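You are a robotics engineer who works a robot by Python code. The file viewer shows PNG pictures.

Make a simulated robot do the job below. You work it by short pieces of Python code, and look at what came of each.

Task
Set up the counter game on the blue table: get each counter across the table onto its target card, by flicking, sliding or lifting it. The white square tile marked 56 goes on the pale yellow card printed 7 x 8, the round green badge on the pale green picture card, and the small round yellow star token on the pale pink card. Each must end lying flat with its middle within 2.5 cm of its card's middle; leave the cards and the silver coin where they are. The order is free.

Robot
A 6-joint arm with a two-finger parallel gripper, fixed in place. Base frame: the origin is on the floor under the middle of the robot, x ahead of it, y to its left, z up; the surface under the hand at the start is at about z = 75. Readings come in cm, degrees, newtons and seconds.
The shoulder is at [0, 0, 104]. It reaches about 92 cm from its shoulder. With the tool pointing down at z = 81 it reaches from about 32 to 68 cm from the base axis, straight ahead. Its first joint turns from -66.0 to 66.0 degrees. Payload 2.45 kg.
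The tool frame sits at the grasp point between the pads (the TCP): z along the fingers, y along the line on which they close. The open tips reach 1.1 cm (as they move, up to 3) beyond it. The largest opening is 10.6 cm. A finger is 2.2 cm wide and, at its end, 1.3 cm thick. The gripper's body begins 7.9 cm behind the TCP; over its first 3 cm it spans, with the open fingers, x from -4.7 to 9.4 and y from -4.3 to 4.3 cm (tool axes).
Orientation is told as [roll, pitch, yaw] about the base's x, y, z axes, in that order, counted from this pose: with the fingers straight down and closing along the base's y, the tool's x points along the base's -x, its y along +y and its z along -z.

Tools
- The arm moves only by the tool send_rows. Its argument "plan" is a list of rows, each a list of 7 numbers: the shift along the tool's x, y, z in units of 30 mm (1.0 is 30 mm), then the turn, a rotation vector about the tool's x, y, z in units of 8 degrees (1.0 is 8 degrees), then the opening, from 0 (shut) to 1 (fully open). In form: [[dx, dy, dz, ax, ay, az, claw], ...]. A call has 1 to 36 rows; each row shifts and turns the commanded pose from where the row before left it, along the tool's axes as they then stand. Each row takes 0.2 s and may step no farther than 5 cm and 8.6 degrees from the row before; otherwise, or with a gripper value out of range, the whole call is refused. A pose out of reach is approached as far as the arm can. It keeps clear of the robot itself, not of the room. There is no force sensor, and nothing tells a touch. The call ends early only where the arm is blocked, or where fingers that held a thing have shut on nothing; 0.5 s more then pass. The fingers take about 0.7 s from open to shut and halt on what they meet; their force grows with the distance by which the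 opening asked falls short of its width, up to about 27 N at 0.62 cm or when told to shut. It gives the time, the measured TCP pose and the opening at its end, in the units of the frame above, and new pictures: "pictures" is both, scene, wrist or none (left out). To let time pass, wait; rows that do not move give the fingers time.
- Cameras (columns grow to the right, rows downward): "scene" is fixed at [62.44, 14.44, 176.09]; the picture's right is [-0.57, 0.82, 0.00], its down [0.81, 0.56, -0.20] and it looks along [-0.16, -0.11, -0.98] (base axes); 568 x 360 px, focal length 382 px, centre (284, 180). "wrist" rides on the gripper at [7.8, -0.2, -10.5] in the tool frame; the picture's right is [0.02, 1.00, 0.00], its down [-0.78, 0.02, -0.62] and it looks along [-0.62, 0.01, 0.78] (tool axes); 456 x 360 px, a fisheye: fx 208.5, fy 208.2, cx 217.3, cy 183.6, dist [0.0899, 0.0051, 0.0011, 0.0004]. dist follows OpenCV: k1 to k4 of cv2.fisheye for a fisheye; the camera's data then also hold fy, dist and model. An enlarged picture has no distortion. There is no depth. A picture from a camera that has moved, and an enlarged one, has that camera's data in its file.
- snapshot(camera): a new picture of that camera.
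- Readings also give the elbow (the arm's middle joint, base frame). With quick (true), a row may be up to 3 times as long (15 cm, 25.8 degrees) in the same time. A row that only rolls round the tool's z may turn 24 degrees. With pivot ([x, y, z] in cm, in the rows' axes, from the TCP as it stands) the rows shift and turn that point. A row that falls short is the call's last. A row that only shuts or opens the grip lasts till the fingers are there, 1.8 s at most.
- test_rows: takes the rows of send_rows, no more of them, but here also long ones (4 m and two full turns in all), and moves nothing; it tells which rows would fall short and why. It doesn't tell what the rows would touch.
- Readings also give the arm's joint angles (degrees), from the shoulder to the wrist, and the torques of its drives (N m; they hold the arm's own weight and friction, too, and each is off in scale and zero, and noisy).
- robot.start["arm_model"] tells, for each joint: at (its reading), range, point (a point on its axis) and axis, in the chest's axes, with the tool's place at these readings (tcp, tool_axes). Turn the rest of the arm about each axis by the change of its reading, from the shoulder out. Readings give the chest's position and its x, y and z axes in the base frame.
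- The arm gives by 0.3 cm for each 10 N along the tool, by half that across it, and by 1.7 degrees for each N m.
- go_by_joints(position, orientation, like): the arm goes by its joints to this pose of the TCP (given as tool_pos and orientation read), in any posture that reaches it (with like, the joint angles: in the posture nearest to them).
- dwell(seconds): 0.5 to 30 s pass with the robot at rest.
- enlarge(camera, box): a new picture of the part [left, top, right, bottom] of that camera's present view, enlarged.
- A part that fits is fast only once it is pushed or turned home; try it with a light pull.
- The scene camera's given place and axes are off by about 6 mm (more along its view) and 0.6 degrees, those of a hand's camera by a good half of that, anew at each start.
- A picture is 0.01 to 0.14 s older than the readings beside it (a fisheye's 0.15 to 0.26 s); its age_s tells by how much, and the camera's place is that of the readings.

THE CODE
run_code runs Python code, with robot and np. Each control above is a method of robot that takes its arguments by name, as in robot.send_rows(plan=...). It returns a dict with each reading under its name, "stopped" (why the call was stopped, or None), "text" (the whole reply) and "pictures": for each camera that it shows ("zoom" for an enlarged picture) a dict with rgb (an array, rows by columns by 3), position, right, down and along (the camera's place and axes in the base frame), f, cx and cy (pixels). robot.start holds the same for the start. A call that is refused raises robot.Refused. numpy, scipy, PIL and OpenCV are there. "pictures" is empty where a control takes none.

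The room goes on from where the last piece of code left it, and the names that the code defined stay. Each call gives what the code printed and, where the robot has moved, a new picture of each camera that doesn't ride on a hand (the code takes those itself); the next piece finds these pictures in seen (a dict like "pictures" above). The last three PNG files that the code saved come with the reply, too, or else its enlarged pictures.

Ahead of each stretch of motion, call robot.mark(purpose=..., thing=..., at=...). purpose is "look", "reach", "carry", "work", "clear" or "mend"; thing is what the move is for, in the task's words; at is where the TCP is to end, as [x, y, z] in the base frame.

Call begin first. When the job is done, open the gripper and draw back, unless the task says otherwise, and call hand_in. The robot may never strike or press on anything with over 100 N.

Request:
begin()

```text
The code runs in /workdir/runs/start0.
t: 0.0
tool_pos: [42.07, -0.36, 94.34]
orientation: [0.0, -0.2, 0.0]
width: 10.61
joint angles: [0.3, 16.5, 0.0, 126.3, 0.0, 89.9, -0.3]
joint torques: [-0.12, -10.54, 0.42, -10.93, -0.09, 0.12, -0.12]
elbow: [8.83, 0.35, 133.78]
chest position: [0.04, -0.0, 104.11]
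chest axes: [[1.0, 0.0, 0.0], [0.0, 1.0, 0.0], [0.0, 0.0, 1.0]]
at 0 s; pictures: scene
```

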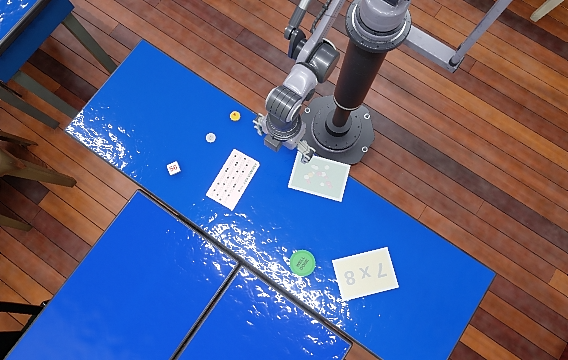

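```python
from PIL import Image
import cv2
print({k:v for k,v in robot.start.items() if k!='pictures'})
sc=robot.start['pictures']['scene']; print({k:v for k,v in sc.items() if k!='rgb'})
def save(p,name,s=1):
    im=Image.fromarray(np.asarray(p['rgb']).astype('uint8'))
    if s!=1: im=im.resize((im.width*s,im.height*s),Image.LANCZOS)
    im.save(name)
z1=robot.enlarge(camera='scene',box=[150,95,290,215])['pictures']['zoom'];save(z1,'z1.png')
z2=robot.enlarge(camera='scene',box=[275,220,415,320])['pictures']['zoom'];save(z2,'z2.png')
w0=robot.snapshot(camera='wrist')['pictures']['wrist'];save(w0,'w0.png',2)
for p in (z1,z2,w0): print(p['rgb'].shape,{k:v for k,v in p.items() if k!='rgb'})
```

```text
{'stopped': None, 'text': 't: 0.0\ntool_pos: [42.07, -0.36, 94.34]\norientation: [0.0, -0.2, 0.0]\nwidth: 10.61\njoint angles: [0.3, 16.5, 0.0, 126.3, 0.0, 89.9, -0.3]\njoint torques: [-0.12, -10.54, 0.42, -10.93, -0.09, 0.12, -0.12]\nelbow: [8.83, 0.35, 133.78]\nchest position: [0.04, -0.0, 104.11]\nchest axes: [[1.0, 0.0, 0.0], [0.0, 1.0, 0.0], [0.0, 0.0, 1.0]]', 't': 0.0, 'tool_pos': [42.07, -0.36, 94.34], 'orientation': [0.0, -0.2, 0.0], 'width': 10.61, 'joint angles': [0.3, 16.5, 0.0, 126.3, 0.0, 89.9, -0.3], 'joint torques': [-0.12, -10.54, 0.42, -10.93, -0.09, 0.12, -0.12], 'elbow': [8.83, 0.35, 133.78], 'chest position': [0.04, -0.0, 104.11], 'chest axes': [[1.0, 0.0, 0.0], [0.0, 1.0, 0.0], [0.0, 0.0, 1.0]], 'arm_model': {'at': [0.34, 16.51, 0.0, 126.3, -0.04, 89.92, -0.31], 'range': [[-64.0, 64.0], [-52.0, 84.0], [0.0, 0.0], [28.0, 167.0], [-164.0, 164.0], [-115.0, 115.0], [-172.0, 172.0]], 'point': [[0.0, 0.0, -11.5], [0.0, 0.0, 0.0], [2.66, -0.02, 8.97], [8.86, -0.05, 29.91], [32.08, -0.19, 12.86], [42.08, -0.25, 12.86], [42.08, -0.25, 6.46]], 'axis': [[0.0, 0.0,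 -1.0], [0.0, 0.0, 0.0], [0.0, 0.0, 0.0], [0.0, 0.0, 0.0], [1.0, -0.0059, 0.0], [0.0059, 1.0, -0.0008], [0.0014, -0.0008, -1.0]], 'slides': [False, False, False, False, False, False, False], 'tcp': [42.11, -0.26, -9.74], 'tool_axes': [[-1.0, 0.0005, -0.0014], [0.0005, 1.0, -0.0008], [0.0014, -0.0008, -1.0]]}}
{'position': array([ 62.44,  14.44, 176.09]), 'right': array([-0.5683,  0.8228,  0.    ]), 'down': array([ 0.8067,  0.5572, -0.1969]), 'along': array([-0.162 , -0.1119, -0.9804]), 'f': 381.8, 'cx': 284.0, 'cy': 180.0, 'age_s': 0.042}
(360, 568, 3) {'position': array([ 62.44,  14.44, 176.09]), 'right': array([-0.5683,  0.8228,  0.    ]), 'down': array([ 0.8067,  0.5572, -0.1969]), 'along': array([-0.162 , -0.1119, -0.9804]), 'f': 1145.5, 'cx': 476.0, 'cy': 255.0, 'age_s': 0.042}
(360, 568, 3) {'position': array([ 62.44,  14.44, 176.09]), 'right': array([-0.5683,  0.8228,  0.    ]), 'down': array([ 0.8067,  0.5572, -0.1969]), 'along': array([-0.162 , -0.1119, -0.9804]), 'f': 1374.6, 'cx': 64.4, 'cy': -144.0, 'age_s': 0.042}
(360, 456, 3) {'position': array([ 34.34,  -0.39, 104.69]), 'right': array([-0.0197,  0.9998, -0.0017]), 'down': array([0.7825, 0.0166, 0.6223]), 'along': array([ 0.6223,  0.011 , -0.7827]), 'f': 208.5, 'cx': 217.3, 'cy': 183.6, 'fy': 208.2, 'dist': array([0.0899, 0.0051, 0.0011, 0.0004]), 'model': 'fisheye', 'age_s': 0.221}
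at 0 s; pictures: z1.png, z2.png, w0.png
```

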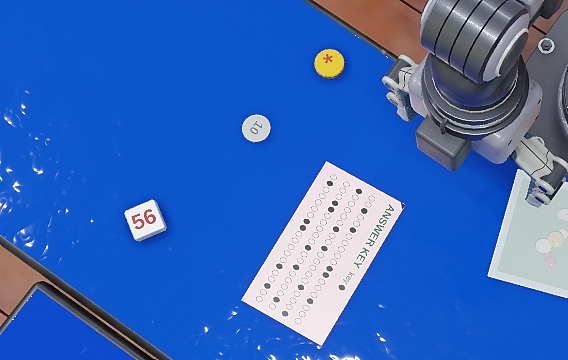

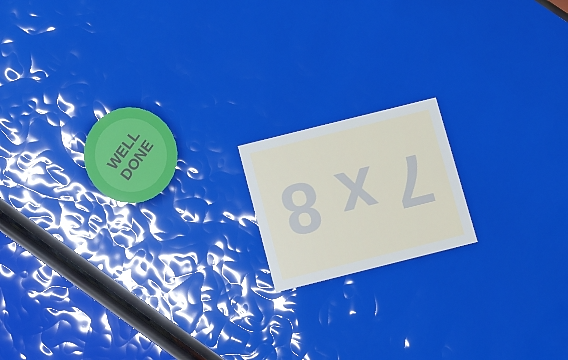

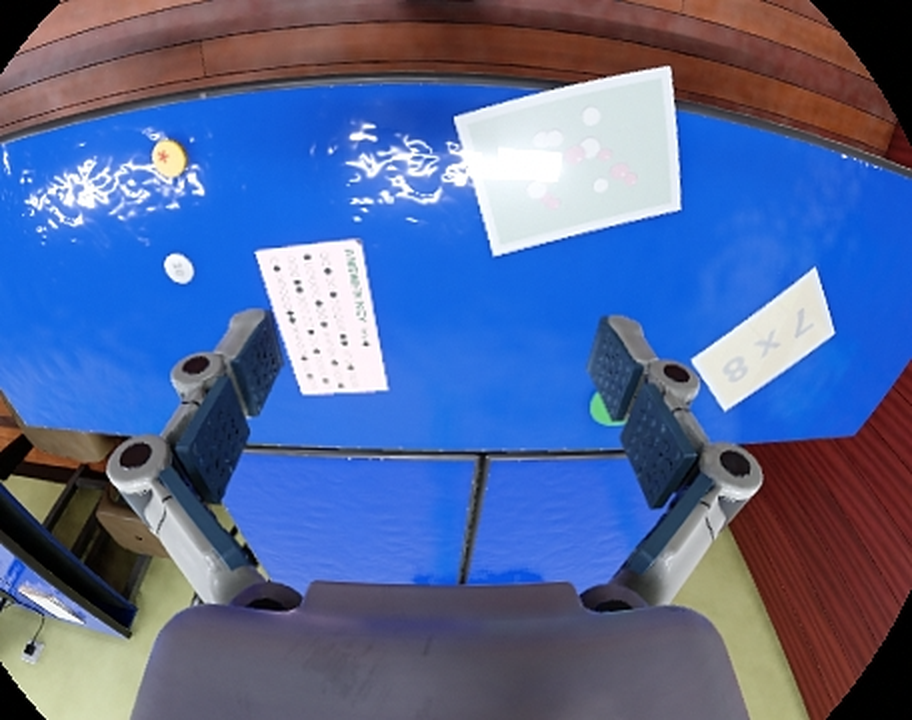

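```python
def zoom(cam,cx,cy,hw,name=None):
    p=robot.enlarge(camera=cam,box=[cx-hw,cy-hw*0.63,cx+hw,cy+hw*0.63])['pictures']['zoom']
    if name: save(p,name)
    return p
Z={}
Z['tile']=zoom('scene',173,168,30);Z['star']=zoom('scene',235,116,30);Z['badge']=zoom('scene',302,263,30);Z['coin']=zoom('scene',211,138,30)
W={}
W['star']=zoom('wrist',85,79,30);W['coin']=zoom('wrist',89,134,30);W['badge']=zoom('wrist',303,204,30); W['pink']=zoom('wrist',160,158,70)
def mont(ps,name):
    ims=[np.asarray(p['rgb']).astype('uint8') for p in ps]
    rows=[np.hstack(ims[i:i+2]) for i in range(0,len(ims),2)]
    Image.fromarray(np.vstack(rows)).save(name)
mont(Z.values(),'a.png');mont(W.values(),'b.png')
Z['green']=zoom('scene',318,177,50,'c.png')
for k,p in list(Z.items())+list(W.items()): print(k,p['rgb'].shape,{k:v for k,v in p.items() if k!='rgb'})
```

```text
tile (360, 568, 3) {'position': array([ 62.44,  14.44, 176.09]), 'right': array([-0.5683,  0.8228,  0.    ]), 'down': array([ 0.8067,  0.5572, -0.1969]), 'along': array([-0.162 , -0.1119, -0.9804]), 'f': 3614.6, 'cx': 1334.8, 'cy': 293.6, 'age_s': 0.042}
star (360, 568, 3) {'position': array([ 62.44,  14.44, 176.09]), 'right': array([-0.5683,  0.8228,  0.    ]), 'down': array([ 0.8067,  0.5572, -0.1969]), 'along': array([-0.162 , -0.1119, -0.9804]), 'f': 3614.6, 'cx': 747.9, 'cy': 785.9, 'age_s': 0.042}
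badge (360, 568, 3) {'position': array([ 62.44,  14.44, 176.09]), 'right': array([-0.5683,  0.8228,  0.    ]), 'down': array([ 0.8067,  0.5572, -0.1969]), 'along': array([-0.162 , -0.1119, -0.9804]), 'f': 3614.6, 'cx': 113.6, 'cy': -605.7, 'age_s': 0.042}
coin (360, 568, 3) {'position': array([ 62.44,  14.44, 176.09]), 'right': array([-0.5683,  0.8228,  0.    ]), 'down': array([ 0.8067,  0.5572, -0.1969]), 'along': array([-0.162 , -0.1119, -0.9804]), 'f': 3614.6, 'cx': 975.1, 'cy': 577.6, 'age_s': 0.042}
green (360, 568, 3) {'position': array([ 62.44,  14.44, 176.09]), 'right': array([-0.5683,  0.8228,  0.    ]), 'down': array([ 0.8067,  0.5572, -0.1969]), 'along': array([-0.162 , -0.1119, -0.9804]), 'f': 2168.8, 'cx': 90.9, 'cy': 197.0, 'age_s': 0.042}
star (456, 456, 3) {'position': array([ 34.34,  -0.39, 104.69]), 'right': array([-0.0197,  0.9998, -0.0017]), 'down': array([0.7825, 0.0166, 0.6223]), 'along': array([ 0.6223,  0.011 , -0.7827]), 'f': 964.5, 'cx': 981.7, 'cy': 822.4, 'age_s': 0.221}
coin (456, 456, 3) {'position': array([ 34.34,  -0.39, 104.69]), 'right': array([-0.0197,  0.9998, -0.0017]), 'down': array([0.7825, 0.0166, 0.6223]), 'along': array([ 0.6223,  0.011 , -0.7827]), 'f': 1108.9, 'cx': 1011.7, 'cy': 533.9, 'age_s': 0.221}
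badge (456, 456, 3) {'position': array([ 34.34,  -0.39, 104.69]), 'right': array([-0.0197,  0.9998, -0.0017]), 'down': array([0.7825, 0.0166, 0.6223]), 'along': array([ 0.6223,  0.011 , -0.7827]), 'f': 1366.7, 'cx': -372.0, 'cy': 82.0, 'age_s': 0.221}
pink (456, 456, 3) {'position': array([ 34.34,  -0.39, 104.69]), 'right': array([-0.0197,  0.9998, -0.0017]), 'down': array([0.7825, 0.0166, 0.6223]), 'along': array([ 0.6223,  0.011 , -0.7827]), 'f': 603.8, 'cx': 417.9, 'cy': 312.9, 'age_s': 0.221}
at 0 s; pictures: a.png, b.png, c.png
```

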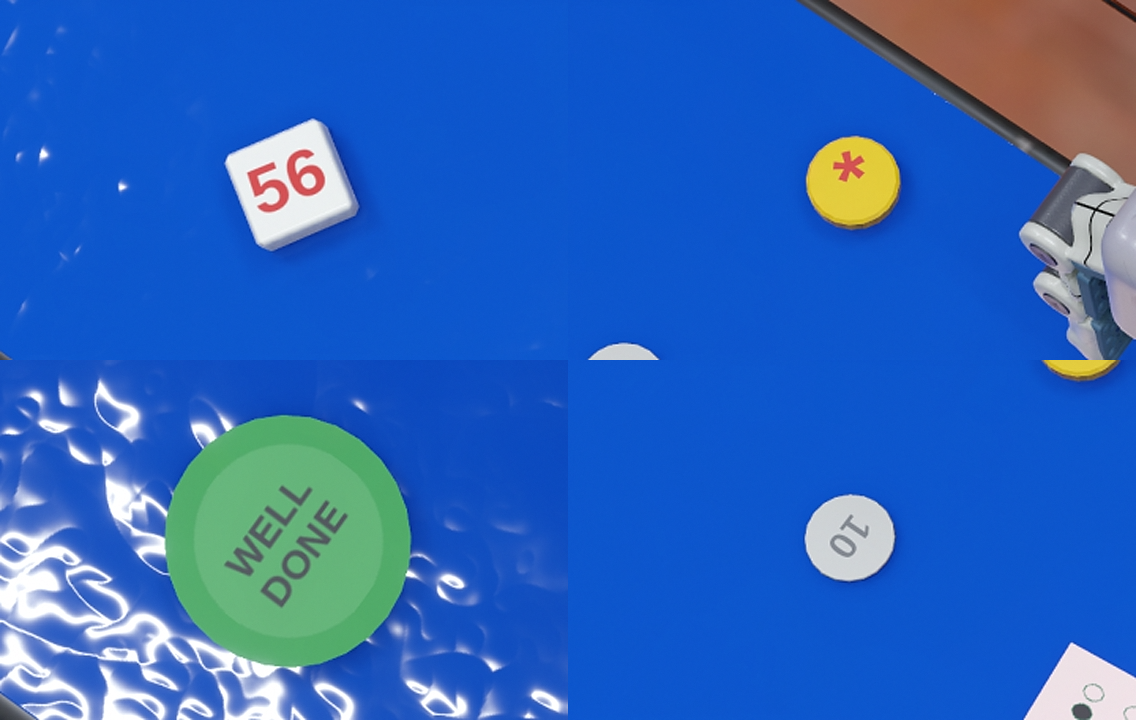

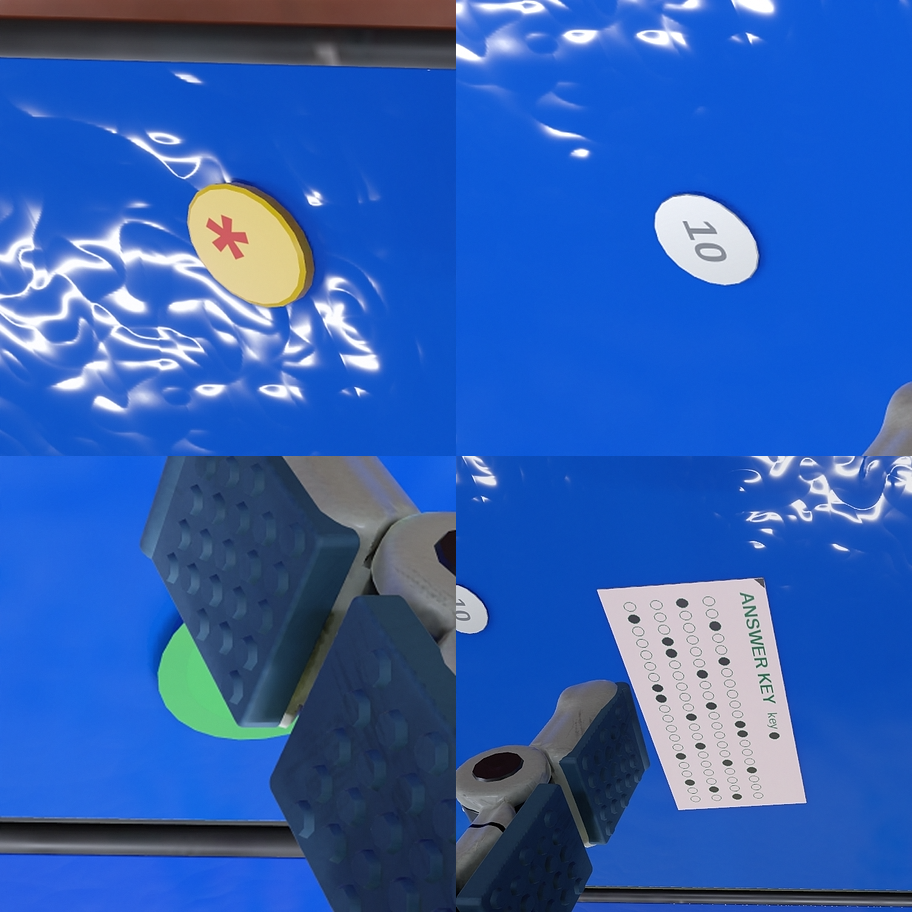

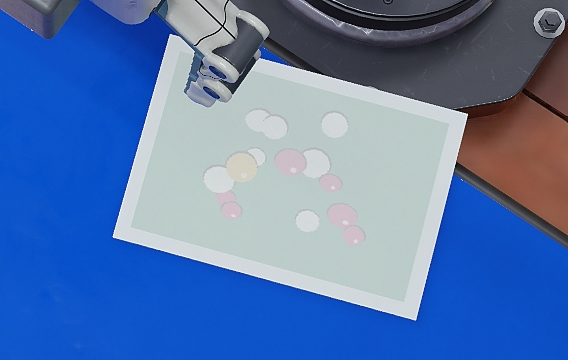

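```python
np.set_printoptions(precision=2,suppress=True)
def ray(p,u,v):
    if p.get('model')=='fisheye':
        K=np.array([[p['f'],0,p['cx']],[0,p['fy'],p['cy']],[0,0,1]])
        xy=cv2.fisheye.undistortPoints(np.array([[[u,v]]],float),K,np.array(p['dist'],float))[0,0]
    else: xy=[(u-p['cx'])/p['f'],(v-p['cy'])/p.get('fy',p['f'])]
    d=xy[0]*np.array(p['right'])+xy[1]*np.array(p['down'])+np.array(p['along'])
    return np.array(p['position']),d/np.linalg.norm(d)
def onz(p,u,v,z=75):
    o,d=ray(p,u,v);return o+d*(z-o[2])/d[2]
def proj(p,X):
    d=np.array(X)-p['position'];c=np.array([d@p['right'],d@p['down'],d@p['along']])
    if p.get('model')=='fisheye':
        r=np.hypot(c[0],c[1]);th=np.arctan2(r,c[2]);k=p['dist'];td=th*(1+k[0]*th**2+k[1]*th**4+k[2]*th**6+k[3]*th**8)
        return np.array([p['cx']+p['f']*td*c[0]/r,p['cy']+p['fy']*td*c[1]/r])
    return np.array([p['cx']+p['f']*c[0]/c[2],p['cy']+p['f']*c[1]/c[2]])
def tri(*rs):
    A=np.zeros((3,3));b=np.zeros(3)
    for o,d in rs:
        M=np.eye(3)-np.outer(d,d);A+=M;b+=M@o
    X=np.linalg.solve(A,b)
    return X,[round(float(np.linalg.norm(np.cross(X-o,d))),2) for o,d in rs]
pairs={'star':((Z['star'],853-568,180),(W['star'],245,244)),
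'coin':((Z['coin'],850-568,537-360),(W['coin'],707-456,239)),
'p1':((z1,326.5,161.5),(W['pink'],598-456,590-456)),
'p2':((z1,405,203),(W['pink'],764-456,578-456)),
'p3':((z1,321,346),(W['pink'],806-456,802-456)),
'p4':((z1,241,300),(W['pink'],679-456,809-456)),
'g1':((Z['green'],113,237),(w0,494/2,256/2)),
'g2':((Z['green'],416,320),(w0,681/2,209/2)),
'g3':((Z['green'],467,114),(w0,672/2,66/2)),
'g4':((Z['green'],170,34),(w0,454/2,117/2)),
'y1':((z2,238,145),(w0,691/2,359/2)),
'y2':((z2,436,97),(w0,816/2,267/2)),
'y3':((z2,478,241),(w0,835/2,333/2)),
'y4':((z2,276,292),(w0,725/2,411/2)),
}
for k,(a,b) in pairs.items(): print(k,onz(*a),onz(*b),tri(ray(*a),ray(*b)))
print('tile',[onz(Z['tile'],u,v,76) for u,v in [(223,156),(319,117),(356,203),(261,245)]])
print('badge',[onz(Z['badge'],u,v-360,75.6) for u,v in [(166,541),(411,541),(288,415),(288,667),(288,541)]])
print('star',[onz(Z['star'],u-568,v,75.5) for u,v in [(806,180),(900,180),(853,136),(853,225)]])
```

```text
star [ 38.49 -18.71  75.  ] [ 38.66 -20.    75.  ] (array([ 38.63, -18.46,  76.76]), [0.4, 0.4])
coin [ 47.42 -20.51  75.  ] [ 47.75 -21.69  75.  ] (array([ 47.37, -20.48,  76.12]), [0.39, 0.39])
p1 [ 46.33 -13.32  75.  ] [ 46.61 -14.24  75.  ] (array([ 46.33, -13.45,  75.84]), [0.38, 0.38])
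p2 [45.44 -5.14 75.  ] [45.82 -5.73 75.  ] (array([45.54, -5.32, 75.64]), [0.29, 0.29])
p3 [60.31 -3.72 75.  ] [60.82 -4.38 75.  ] (array([60.33, -3.98, 75.47]), [0.33, 0.33])
p4 [ 61.04 -12.04  75.  ] [ 61.62 -12.84  75.  ] (array([ 60.99, -12.21,  75.66]), [0.34, 0.34])
g1 [46.73  4.86 75.  ] [46.98  4.35 75.  ] (array([46.85,  4.6 , 75.03]), [0.28, 0.28])
g2 [41.9  18.83 75.  ] [41.98 18.67 75.  ] (array([41.95, 18.78, 74.91]), [0.08, 0.08])
g3 [32.16 15.42 75.  ] [32.  15.3 75. ] (array([32.02, 15.44, 74.68]), [0.05, 0.05])
g4 [36.96  1.48 75.  ] [36.96  0.88 75.  ] (array([36.9 ,  1.15, 74.29]), [0.27, 0.27])
y1 [56.09 25.24 75.  ] [56.38 25.23 75.  ] (array([56.17, 25.14, 75.2 ]), [0.1, 0.1])
y2 [45.09 35.18 75.  ] [45.22 35.42 75.  ] (array([45.13, 35.13, 75.24]), [0.0, 0.0])
y3 [51.99 42.92 75.  ] [52.29 43.33 75.  ] (array([52.05, 42.8 , 75.37]), [0.02, 0.02])
y4 [63.06 33.   75.  ] [63.65 33.32 75.  ] (array([63.12, 32.85, 75.48]), [0.09, 0.09])
tile [array([ 60.6 , -25.29,  76.  ]), array([ 58.14, -23.74,  76.  ]), array([ 59.53, -21.34,  76.  ]), array([ 62.03, -22.8 ,  76.  ])]
badge [array([62.96, 16.53, 75.6 ]), array([59.18, 22.01, 75.6 ]), array([58.29, 17.37, 75.6 ]), array([63.83, 21.12, 75.6 ]), array([61.08, 19.26, 75.6 ])]
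star [array([ 39.39, -19.68,  75.5 ]), array([ 37.82, -17.41,  75.5 ]), array([ 37.5 , -19.35,  75.5 ]), array([ 39.73, -17.73,  75.5 ])]
at 0 s; pictures: none, as the robot has not moved
```

```python
def zw(cx,cy,hw):
    return robot.enlarge(camera='wrist',box=[cx-hw,cy-hw,cx+hw,cy+hw])['pictures']['zoom']
F0=[zw(120,182,36),zw(314,184,36)]
mont(F0,'a.png')
V0={'pink':zw(160,158,50),'green':zw(284,80,65),'yellow':zw(382,170,45),'star':W['star'],'coin':W['coin']}
mont([V0['pink'],V0['green'],V0['yellow'],V0['star']],'b.png')
S0={'pink':zoom('scene',233,179,55),'yellow':zoom('scene',365,274,50),'green':Z['green'],'grip':zoom('scene',285,135,48)}
mont(S0.values(),'c.png')
```

```text
at 0 s; pictures: a.png, b.png, c.png
```

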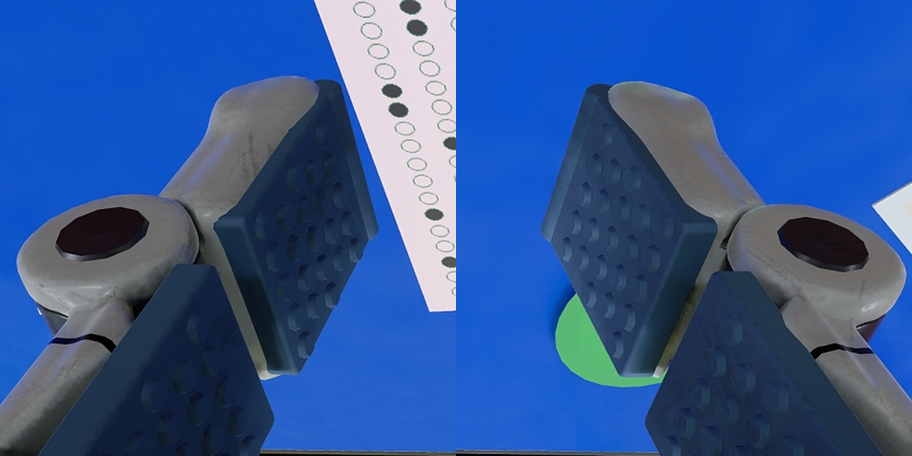

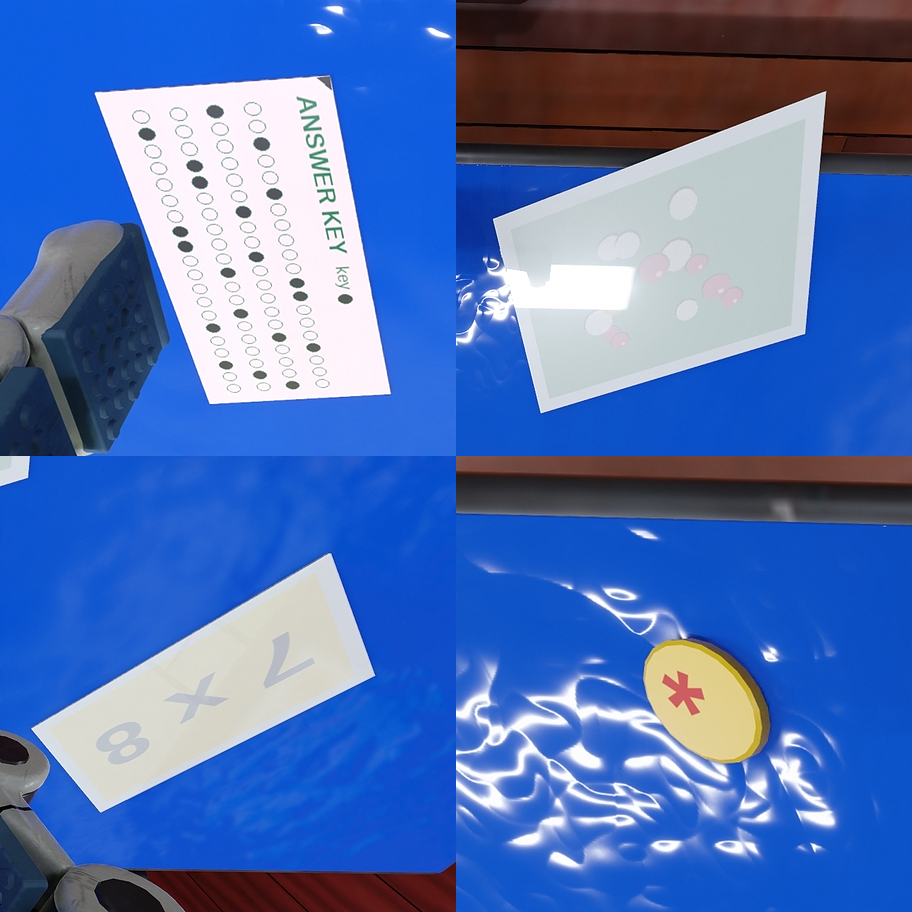

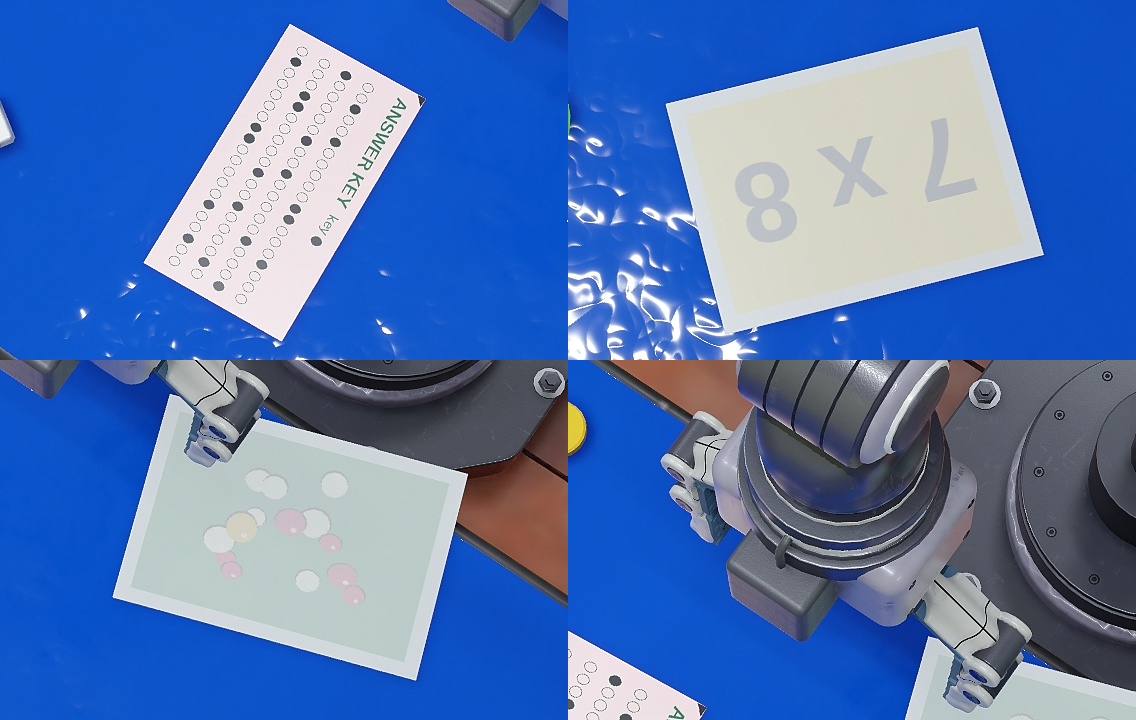

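```python
from scipy.spatial.transform import Rotation as Rot, Slerp
R0=np.diag([-1.,1,-1])
def Rof(o): return Rot.from_euler('xyz',o,degrees=True).as_matrix()@R0
def tray(p,u,v,st):
    o,d=ray(p,u,v);R=Rof(st['orientation']);return R.T@(o-np.array(st['tool_pos'])),R.T@d
def padpts(F,st,L,Rr):
    for a,b in zip(L,Rr):
        o,d1=tray(F[0],*a,st);o,d2=tray(F[1],*b,st)
        # same x,z ; y differs by width
        s=np.linalg.lstsq(np.c_[-d1,d2],np.array([0,st['width'],0]),rcond=None)[0]
        print(o+s[0]*d1,o+s[1]*d2)
    print('cam',o)
st0=robot.start
padpts(F0,st0,[(340,85),(378,236),(243,222),(298,372)],[(130,88),(85,236),(230,224),(166,375)])
cmd={'p':np.array(st0['tool_pos']),'R':Rof(st0['orientation']),'g':1.0}
def rows_from(poses,c=None):
    c=c or cmd;p,R=c['p'].copy(),c['R'].copy();rows=[]
    for q,Q,g in poses:
        rows.append([*map(float,R.T@(q-p)/3),*map(float,Rot.from_matrix(R.T@Q).as_rotvec(degrees=True)/8),float(g)]);p,R=q,Q
    return rows
def path(ctrl,ori,g=None,vmax=4.0,gspan=(0,0.7),rspan=(0,1),c=None,nmin=3,rad=4.):
    """smooth path from the commanded pose through rounded corners"""
    c=c or cmd;P=[c['p']]+[np.array(x,float) for x in ctrl];pts=[P[0]]
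    for i in range(1,len(P)-1):
        a,b=P[i-1]-P[i],P[i+1]-P[i];la,lb=np.linalg.norm(a),np.linalg.norm(b)
        A=P[i]+a/la*min(rad,la*(0.7 if i==1 else .5));B=P[i]+b/lb*min(rad,lb*(0.7 if i==len(P)-2 else .5))
        for t in np.linspace(0,1,15): pts.append((1-t)**2*A+2*t*(1-t)*P[i]+t*t*B)
    pts.append(P[-1]);pts=np.array(pts);s=np.r_[0,np.cumsum(np.linalg.norm(np.diff(pts,axis=0),axis=1))]
    R1=Rof(ori);sl=Slerp([0,1],Rot.from_matrix([c['R'],R1]));g=c['g'] if g is None else g
    for n in range(nmin,37):
        t=(np.arange(n)+.5)/n;v=np.minimum(1,np.minimum(t,1-t)/0.3);u=np.cumsum(v)/v.sum()
        out=[]
        for k,x in enumerate(u):
            q=np.array([np.interp(x*s[-1],s,pts[:,j]) for j in range(3)])
            r=np.clip((x-rspan[0])/(rspan[1]-rspan[0]),0,1);h=np.clip(((k+1)/n-gspan[0])/(gspan[1]-gspan[0]),0,1)
            out.append((q,sl(r).as_matrix(),c['g']+(g-c['g'])*h))
        rw=np.array(rows_from(out,c))
        if np.linalg.norm(rw[:,:3],axis=1).max()*3<=vmax and np.linalg.norm(rw[:,3:6],axis=1).max()*8<=7.5: return out
    raise Exception('too long')
log=[]
def go(poses,pictures='wrist'):
    r=robot.send_rows(plan=rows_from(poses),pictures=pictures)
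    cmd.update(p=poses[-1][0].copy(),R=poses[-1][1].copy(),g=poses[-1][2]);log.append(r)
    print('cmd',cmd['p'],len(poses),'rows');print({k:r[k] for k in ('stopped','t','tool_pos','orientation','width','joint angles','joint torques')})
    return r
tp=[([38.6,-19.5,78],-20),([53.5,-9,78],-20),([60.3,-24,83],-31),([60.3,-24,77.5],-31),([60.3,-24,84],-31),([54.2,34.2,84],15),([54.2,34.2,77.5],15),([61.2,19.2,77],15),([39.5,10,77],15)]
print(robot.test_rows(plan=rows_from([(np.array(p,float),Rof([0,0,y]),.5) for p,y in tp]))['text'])
```

```text
[ 1.03 -5.13  0.81] [1.04 5.48 0.82]
[-1.17 -5.13  0.74] [-1.16  5.48  0.75]
[ 1.18 -5.12 -2.02] [ 1.21  5.49 -2.  ]
[-0.88 -5.13 -2.  ] [-0.88  5.48 -2.  ]
cam [  7.69  -0.03 -10.38]
every row is in reach
at 0 s; pictures: scene
```

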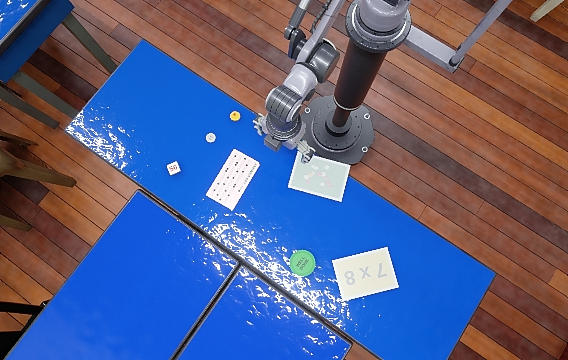

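```python
cmd['p']=np.array([42.11,-0.26,94.26]);cmd['R']=Rof([-0.04,-0.08,-0.03])
robot.mark(purpose='reach',thing='small round yellow star token',at=[38.6,-19.6,78.1])
r1=go(path([[38.6,-19.6,86],[38.6,-19.6,82]],[0,0,-20],g=0.40,rspan=(0,0.9),gspan=(0,0.8)))
w1=r1['pictures']['wrist'];save(w1,'w.png',2)
print({k:v for k,v in w1.items() if k!='rgb'})
```

```text
cmd [ 38.6 -19.6  82. ] 9 rows
{'stopped': None, 't': 2.2, 'tool_pos': [38.53, -19.72, 81.97], 'orientation': [-0.3, 0.1, -19.8], 'width': 4.21, 'joint angles': [27.0, 36.2, 0.0, 149.0, -0.2, 90.2, -7.2], 'joint torques': [-0.55, -11.97, 0.73, -8.3, -0.09, 0.14, -0.09]}
{'position': array([ 31.09, -17.22,  92.38]), 'right': array([ 0.32,  0.95, -0.  ]), 'down': array([ 0.74, -0.25,  0.62]), 'along': array([ 0.59, -0.2 , -0.78]), 'f': 208.5, 'cx': 217.3, 'cy': 183.6, 'fy': 208.2, 'dist': array([0.09, 0.01, 0.  , 0.  ]), 'model': 'fisheye', 'age_s': 0.221}
at 2 s; pictures: scene, w.png
```

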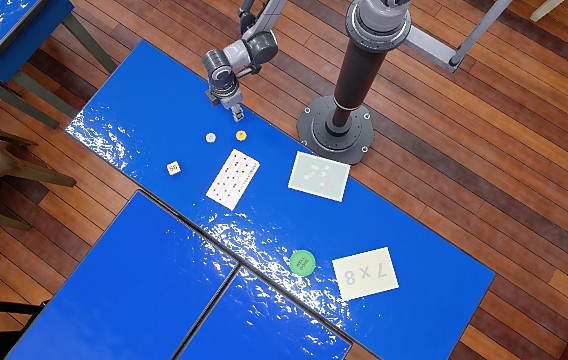

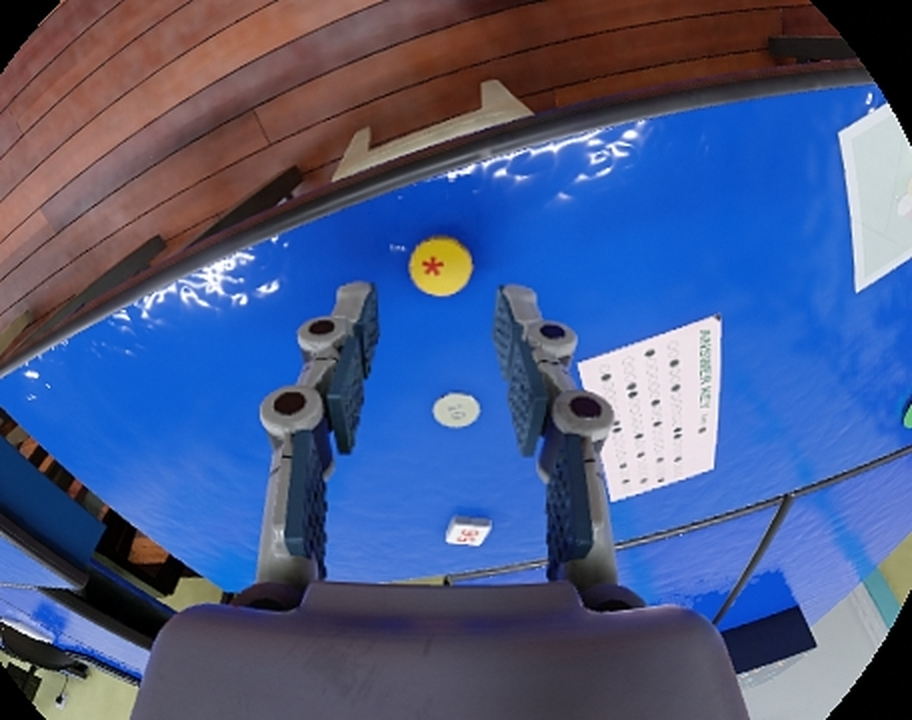

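```python
zz=zoom('scene',225,125,50,'c.png')
F1=[zw(178,165,30),zw(258,165,30)]
V1={'star':zw(220,133,30),'coin':zw(228,205,30),'tile':zw(234,265,25),'pink':zw(325,204,55)}
mont(F1,'a.png');mont(V1.values(),'b.png')
print(V1['star']['position'],V1['star']['age_s'])
```

```text
[ 31.11 -17.19  92.42] 0.218
at 3 s; pictures: c.png, a.png, b.png
```

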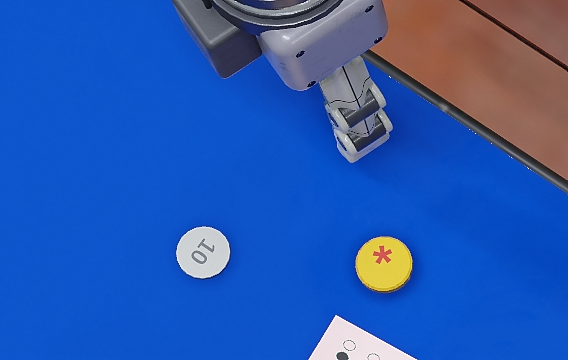

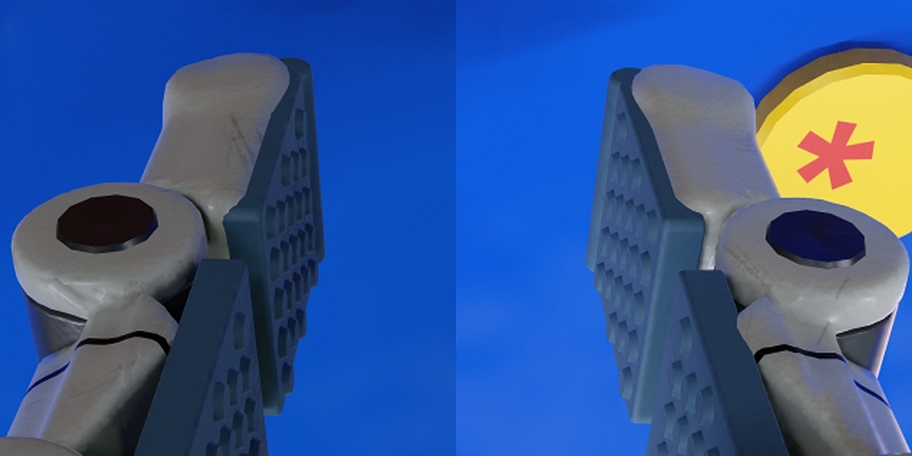

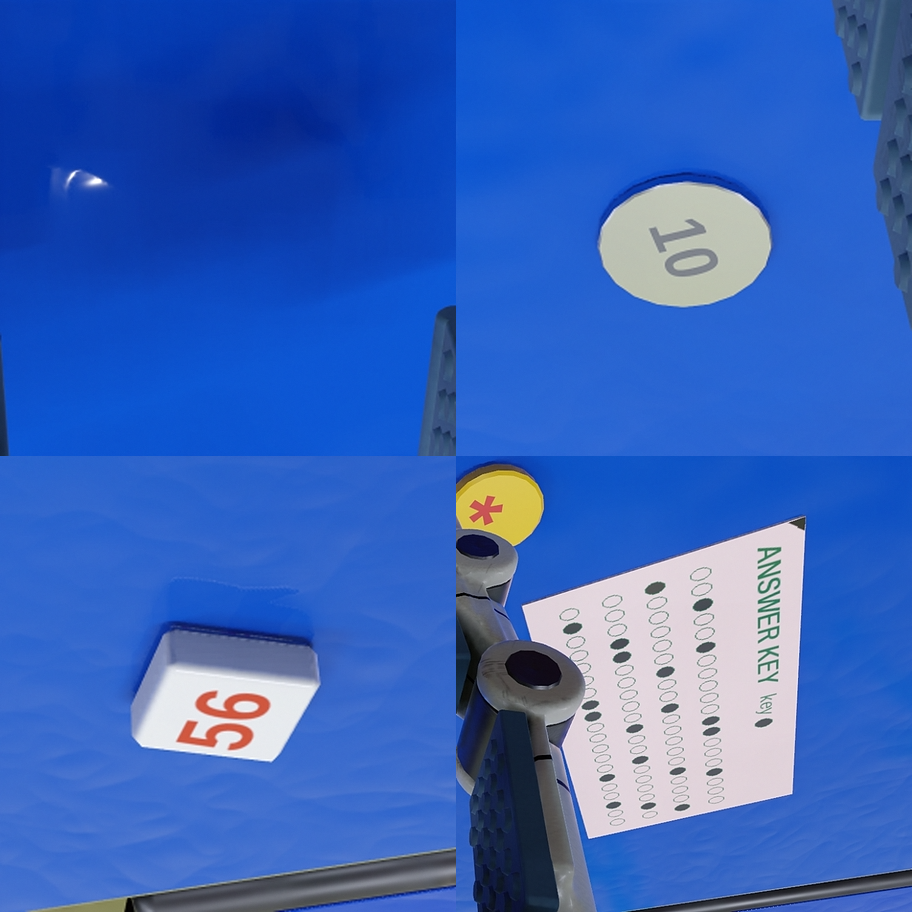

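```python
np.set_printoptions(precision=2,suppress=True)
s=robot.snapshot(camera='wrist');w1b=s['pictures']['wrist'];save(w1b,'w.png',2);print(s['text'])
zz2=zoom('scene',225,125,50,'c.png')
V1['star2']=zw(284,157,26);save(V1['star2'],'a.png',2)
def dark(p,u,v,r=9):
    g=np.asarray(p['rgb']).astype(float).mean(2);m=(g<135).astype('uint8')
    n,l,st,ce=cv2.connectedComponentsWithStats(m);k=l[int(round(v)),int(round(u))]
    assert k>0 and st[k,4]<3000,(u,v,k,st[k])
    return ce[k]+0.5
d0=[(147,134),(195,166),(200,182),(215,111),(261,144),(274,194),(244,212),(256,257),(228,272),(241,314),(213,328),(226,365),(260,374),(292,385),(279,338),(313,348)]
d1=[(573,628),(620,644),(623,657),(656,588),(703,604),(706,647),(666,672),(670,708),(635,728),(640,760),(607,777),(614,805),(648,805),(682,807),(678,771),(714,772)]
ds=[(296,62),(305,96),(299,106),(346,75),(355,109),(335,143),(306,141),(286,174),(258,173),(237,206),(209,205),(188,238),(204,262),(219,286),(246,241),(262,265)]
D0=[dark(V0['pink'],*a) for a in d0];D1=[dark(V1['pink'],a[0]-456,a[1]-456) for a in d1];DS=[dark(S0['pink'],*a) for a in ds]
for a,b,c in zip(D0,D1,DS): print(tri(ray(V0['pink'],*a),ray(V1['pink'],*b)),onz(S0['pink'],*c))
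print('coin',tri(ray(W['coin'],251,239),ray(V1['coin'],685-456,244)))
print('star old',tri(ray(W['star'],245,244),ray(w1,220.5,133.8)))
print('star new scene',onz(zz,384,263,75.5),'coin',onz(zz,203,251,75.2))
class P: pass
def tstate(p):
    # tool pose implied by the wrist camera's data
    Rc=np.c_[p['right'],p['down'],p['along']];R=Rc@RCT.T
    return R,np.array(p['position'])-R@CT
Rt0=np.array(st0['arm_model']['tool_axes']).T
RCT=Rt0.T@np.c_[w0['right'],w0['down'],w0['along']];CT=np.array([7.8,-0.2,-10.5])
for p in (w0,w1,w1b):
    R,t=tstate(p);print(t,Rot.from_matrix(R@R0).as_euler('xyz',degrees=True))
R,t=tstate(F1[0]);st1={'tool_pos':t,'orientation':Rot.from_matrix(R@R0).as_euler('xyz',degrees=True),'width':4.24}
padpts(F1,st1,[(310,63),(325,256),(255,214),(279,414)],[(155,73),(130,264),(210,220),(175,420)])
```

```text
taken
(array([ 48.  , -12.62,  75.36]), [0.01, 0.01]) [ 47.84 -11.83  75.  ]
(array([ 49.25, -11.11,  75.37]), [0.01, 0.01]) [ 49.06 -10.36  75.  ]
(array([ 49.94, -11.05,  75.36]), [0.01, 0.01]) [ 49.74 -10.3   75.  ]
(array([47.08, -9.96, 75.35]), [0.0, 0.0]) [46.93 -9.22 75.  ]
(array([48.31, -8.46, 75.36]), [0.0, 0.0]) [48.14 -7.75 75.  ]
(array([50.36, -8.27, 75.38]), [0.0, 0.0]) [50.17 -7.56 75.  ]
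(array([51.18, -9.58, 75.38]), [0.0, 0.0]) [50.98 -8.86 75.  ]
(array([53.24, -9.39, 75.39]), [0.01, 0.01]) [53.02 -8.68 75.  ]
(array([ 54.02, -10.65,  75.41]), [0.01, 0.01]) [53.79 -9.93 75.  ]
(array([ 56.09, -10.46,  75.42]), [0.01, 0.01]) [55.84 -9.75 75.  ]
(array([ 56.88, -11.77,  75.43]), [0.01, 0.01]) [ 56.62 -11.04  75.  ]
(array([ 58.95, -11.57,  75.44]), [0.01, 0.01]) [ 58.68 -10.86  75.  ]
(array([ 59.5 , -10.13,  75.43]), [0.01, 0.01]) [59.21 -9.44 75.  ]
(array([60.08, -8.73, 75.44]), [0.01, 0.01]) [59.79 -8.07 75.  ]
(array([57.35, -8.99, 75.42]), [0.01, 0.01]) [57.08 -8.31 75.  ]
(array([57.89, -7.55, 75.42]), [0.0, 0.0]) [57.61 -6.89 75.  ]
coin (array([ 47.57, -21.4 ,  75.42]), [0.02, 0.02])
star old (array([ 38.5 , -19.46,  75.74]), [0.07, 0.07])
star new scene [ 42.97 -12.82  75.5 ] coin [ 47.41 -20.48  75.2 ]
[42.16 -0.2  94.2 ] [-0.05 -0.08 -0.03]
[ 38.49 -19.67  81.87] [ -0.07   0.04 -19.72]
[ 38.5  -19.65  81.91] [ -0.11   0.06 -19.7 ]
[ 1.13 -2.1   2.53] [1.12 2.14 2.53]
[-1.1  -2.1   2.57] [-1.11  2.14  2.57]
[ 1.54 -2.12 -0.76] [ 1.57  2.12 -0.75]
[-0.53 -2.12 -0.66] [-0.52  2.12 -0.65]
cam [  7.8  -0.2 -10.5]
at 3 s; pictures: w.png, c.png, a.png
```

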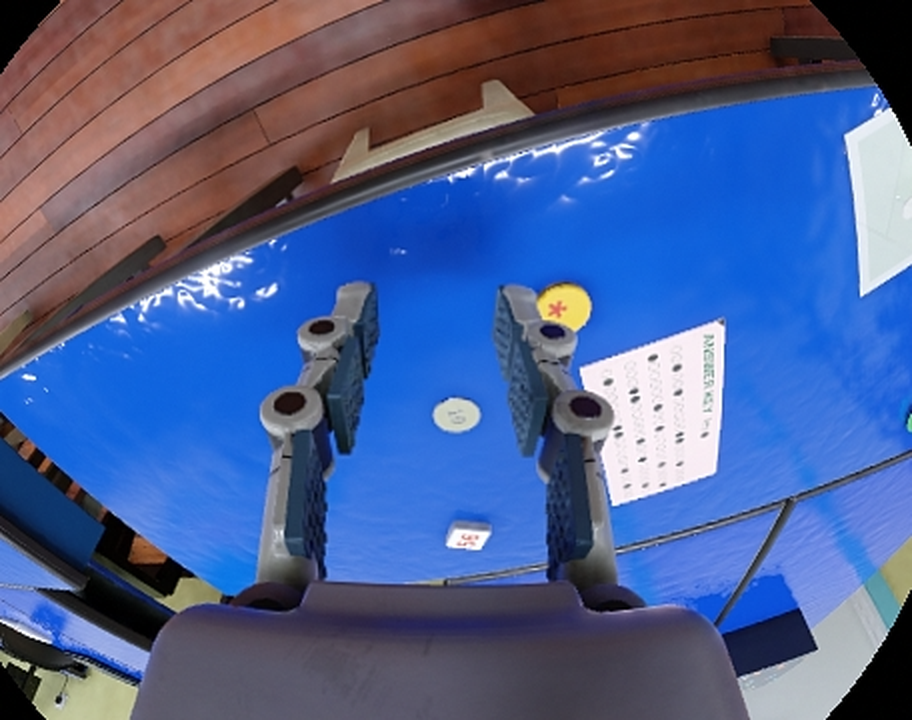

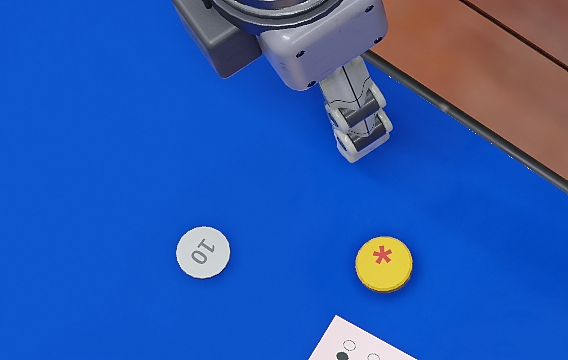

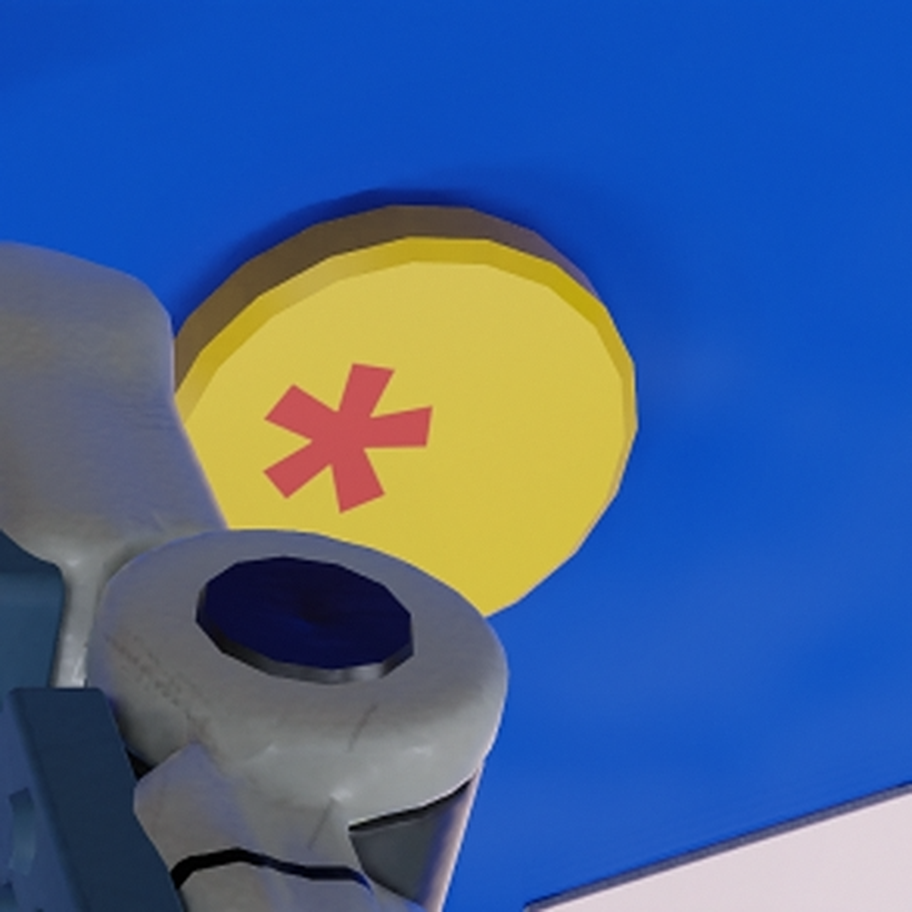

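```python
ps=V1['star2']
top=[(422,262),(490,266),(550,291),(597,334),(621,388),(625,447),(346,279),(283,311),(225,359)]
T=np.array([onz(ps,u/2,v/2,75.76) for u,v in top])
def circ(T):
    A=np.c_[2*T[:,:2],np.ones(len(T))];s=np.linalg.lstsq(A,(T[:,:2]**2).sum(1),rcond=None)[0];return s[:2],np.sqrt(s[2]+s[:2]@s[:2])
c,r=circ(T);print(c,r)
print('asterisk',onz(ps,347/2,437/2,75.76),onz(zz,382.5,255,75.55),onz(zz,384,263,75.55))
a=onz(ps,203,119,75.68)
for z in (75.4,75.3,75.2,75.1): print(z,a,onz(ps,391/2,205/2,z))
assert np.linalg.norm(c-[43.05,-13.55])<0.5
robot.mark(purpose='reach',thing='small round yellow star token',at=[c[0],c[1],78.25])
r2=go(path([[c[0]+0.08,c[1]+0.03,81],[c[0]+0.08,c[1]+0.03,78.35]],[0,0,-20],vmax=2.5,rad=2.0))
s=robot.snapshot(camera='wrist');w2=s['pictures']['wrist'];save(w2,'w.png',2)
V2={'g':zw(218,160,48),'pink':zw(265,225,70)};save(V2['g'],'a.png',2);save(V2['pink'],'b.png',2)
print(tstate(w2)[1])
```

```text
[ 42.42 -14.61] 1.3128293553175858
asterisk [ 42.14 -14.85  75.76] [ 42.7  -13.1   75.55] [ 42.98 -12.8   75.55]
75.4 [ 41.01 -14.34  75.68] [ 40.94 -14.35  75.4 ]
75.3 [ 41.01 -14.34  75.68] [ 41.   -14.33  75.3 ]
75.2 [ 41.01 -14.34  75.68] [ 41.06 -14.31  75.2 ]
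75.1 [ 41.01 -14.34  75.68] [ 41.12 -14.3   75.1 ]
Traceback (most recent call last):
  File "code9", line 11, in <module>
    assert np.linalg.norm(c-[43.05,-13.55])<0.5
           ^^^^^^^^^^^^^^^^^^^^^^^^^^^^^^^^^^^^
AssertionError
at 3 s; pictures: none, as the robot has not moved
```

```python
r=robot.dwell(seconds=0.5);print(r['text'])
zz3=zoom('scene',225,125,50,'c.png')
ps=zw(288,160,30);save(ps,'a.png',2)
def ymask(p):
    a=np.asarray(p['rgb']).astype(int);return (a[...,0]>150)&(a[...,0]-a[...,2]>80)
def ycen(p):
    n,l,st,ce=cv2.connectedComponentsWithStats((ymask(p)&(np.asarray(p['rgb'])[...,1]>150)).astype('uint8'));k=1+np.argmax(st[1:,4]);return st[k,0]+st[k,2]/2,st[k,1]+st[k,3]/2
for p in (zz,zz2,zz3): print(ycen(p),onz(p,*ycen(p),75.5))
print(ycen(ps),onz(ps,*ycen(ps),75.76))
```

```text
t: 3.0
tool_pos: [38.55, -19.69, 82.02]
orientation: [-0.3, 0.1, -19.8]
width: 4.21
joint angles: [27.0, 36.1, 0.0, 148.8, -0.2, 90.2, -7.2]
joint torques: [0.09, -11.64, 0.84, -8.1, 0.0, 0.19, -0.15]
elbow: [16.3, -8.17, 129.22]
chest position: [0.04, -0.0, 104.11]
chest axes: [[1.0, 0.0, 0.0], [0.0, 1.0, 0.0], [0.0, 0.0, 1.0]]
(np.float64(384.0), np.float64(264.0)) [ 43.01 -12.79  75.5 ]
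(np.float64(384.0), np.float64(264.0)) [ 43.01 -12.79  75.5 ]
(np.float64(384.0), np.float64(264.0)) [ 43.01 -12.79  75.5 ]
(np.float64(242.0), np.float64(226.0)) [ 42.97 -13.68  75.76]
at 3 s; pictures: scene, c.png, a.png
```

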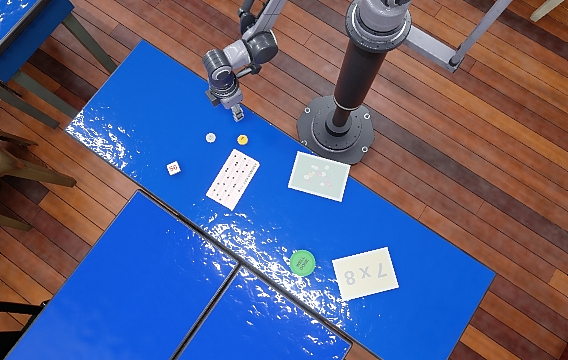

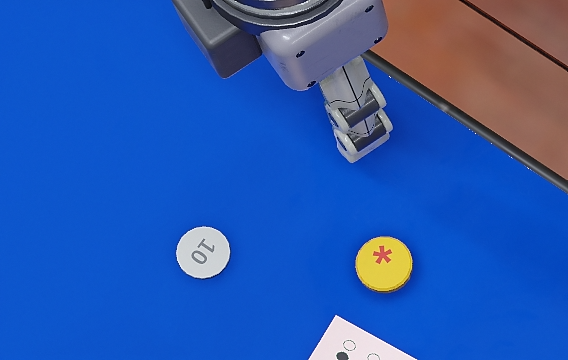

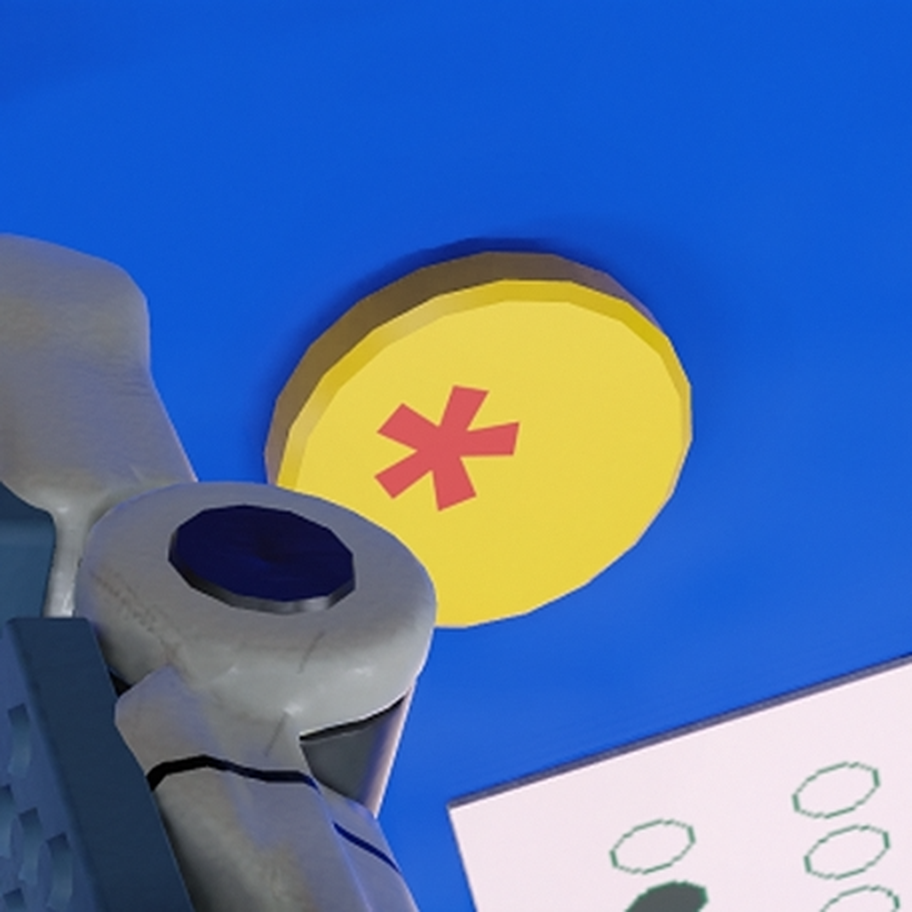

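```python
robot.mark(purpose='reach',thing='small round yellow star token',at=[43.0,-13.65,78.2])
r2=go(path([[43.03,-13.63,81],[43.03,-13.63,78.22]],[0,0,-20],vmax=2.2,rad=2.0))
s=robot.snapshot(camera='wrist');w2=s['pictures']['wrist'];save(w2,'w.png',2)
V2={'g':zw(218,160,48),'pink':zw(270,225,70)};save(V2['g'],'a.png',2);save(V2['pink'],'b.png',2)
print(tstate(w2)[1])
```

```text
cmd [ 43.03 -13.63  78.22] 7 rows
{'stopped': None, 't': 4.8, 'tool_pos': [43.03, -13.77, 78.28], 'orientation': [-0.3, 0.1, -19.8], 'width': 4.21, 'joint angles': [17.6, 44.3, 0.0, 152.3, -0.2, 90.2, 2.2], 'joint torques': [0.08, -12.8, 0.79, -7.04, -0.05, 0.19, -0.16]}
[ 43.04 -13.68  78.18]
at 5 s; pictures: scene, w.png, a.png, b.png
```

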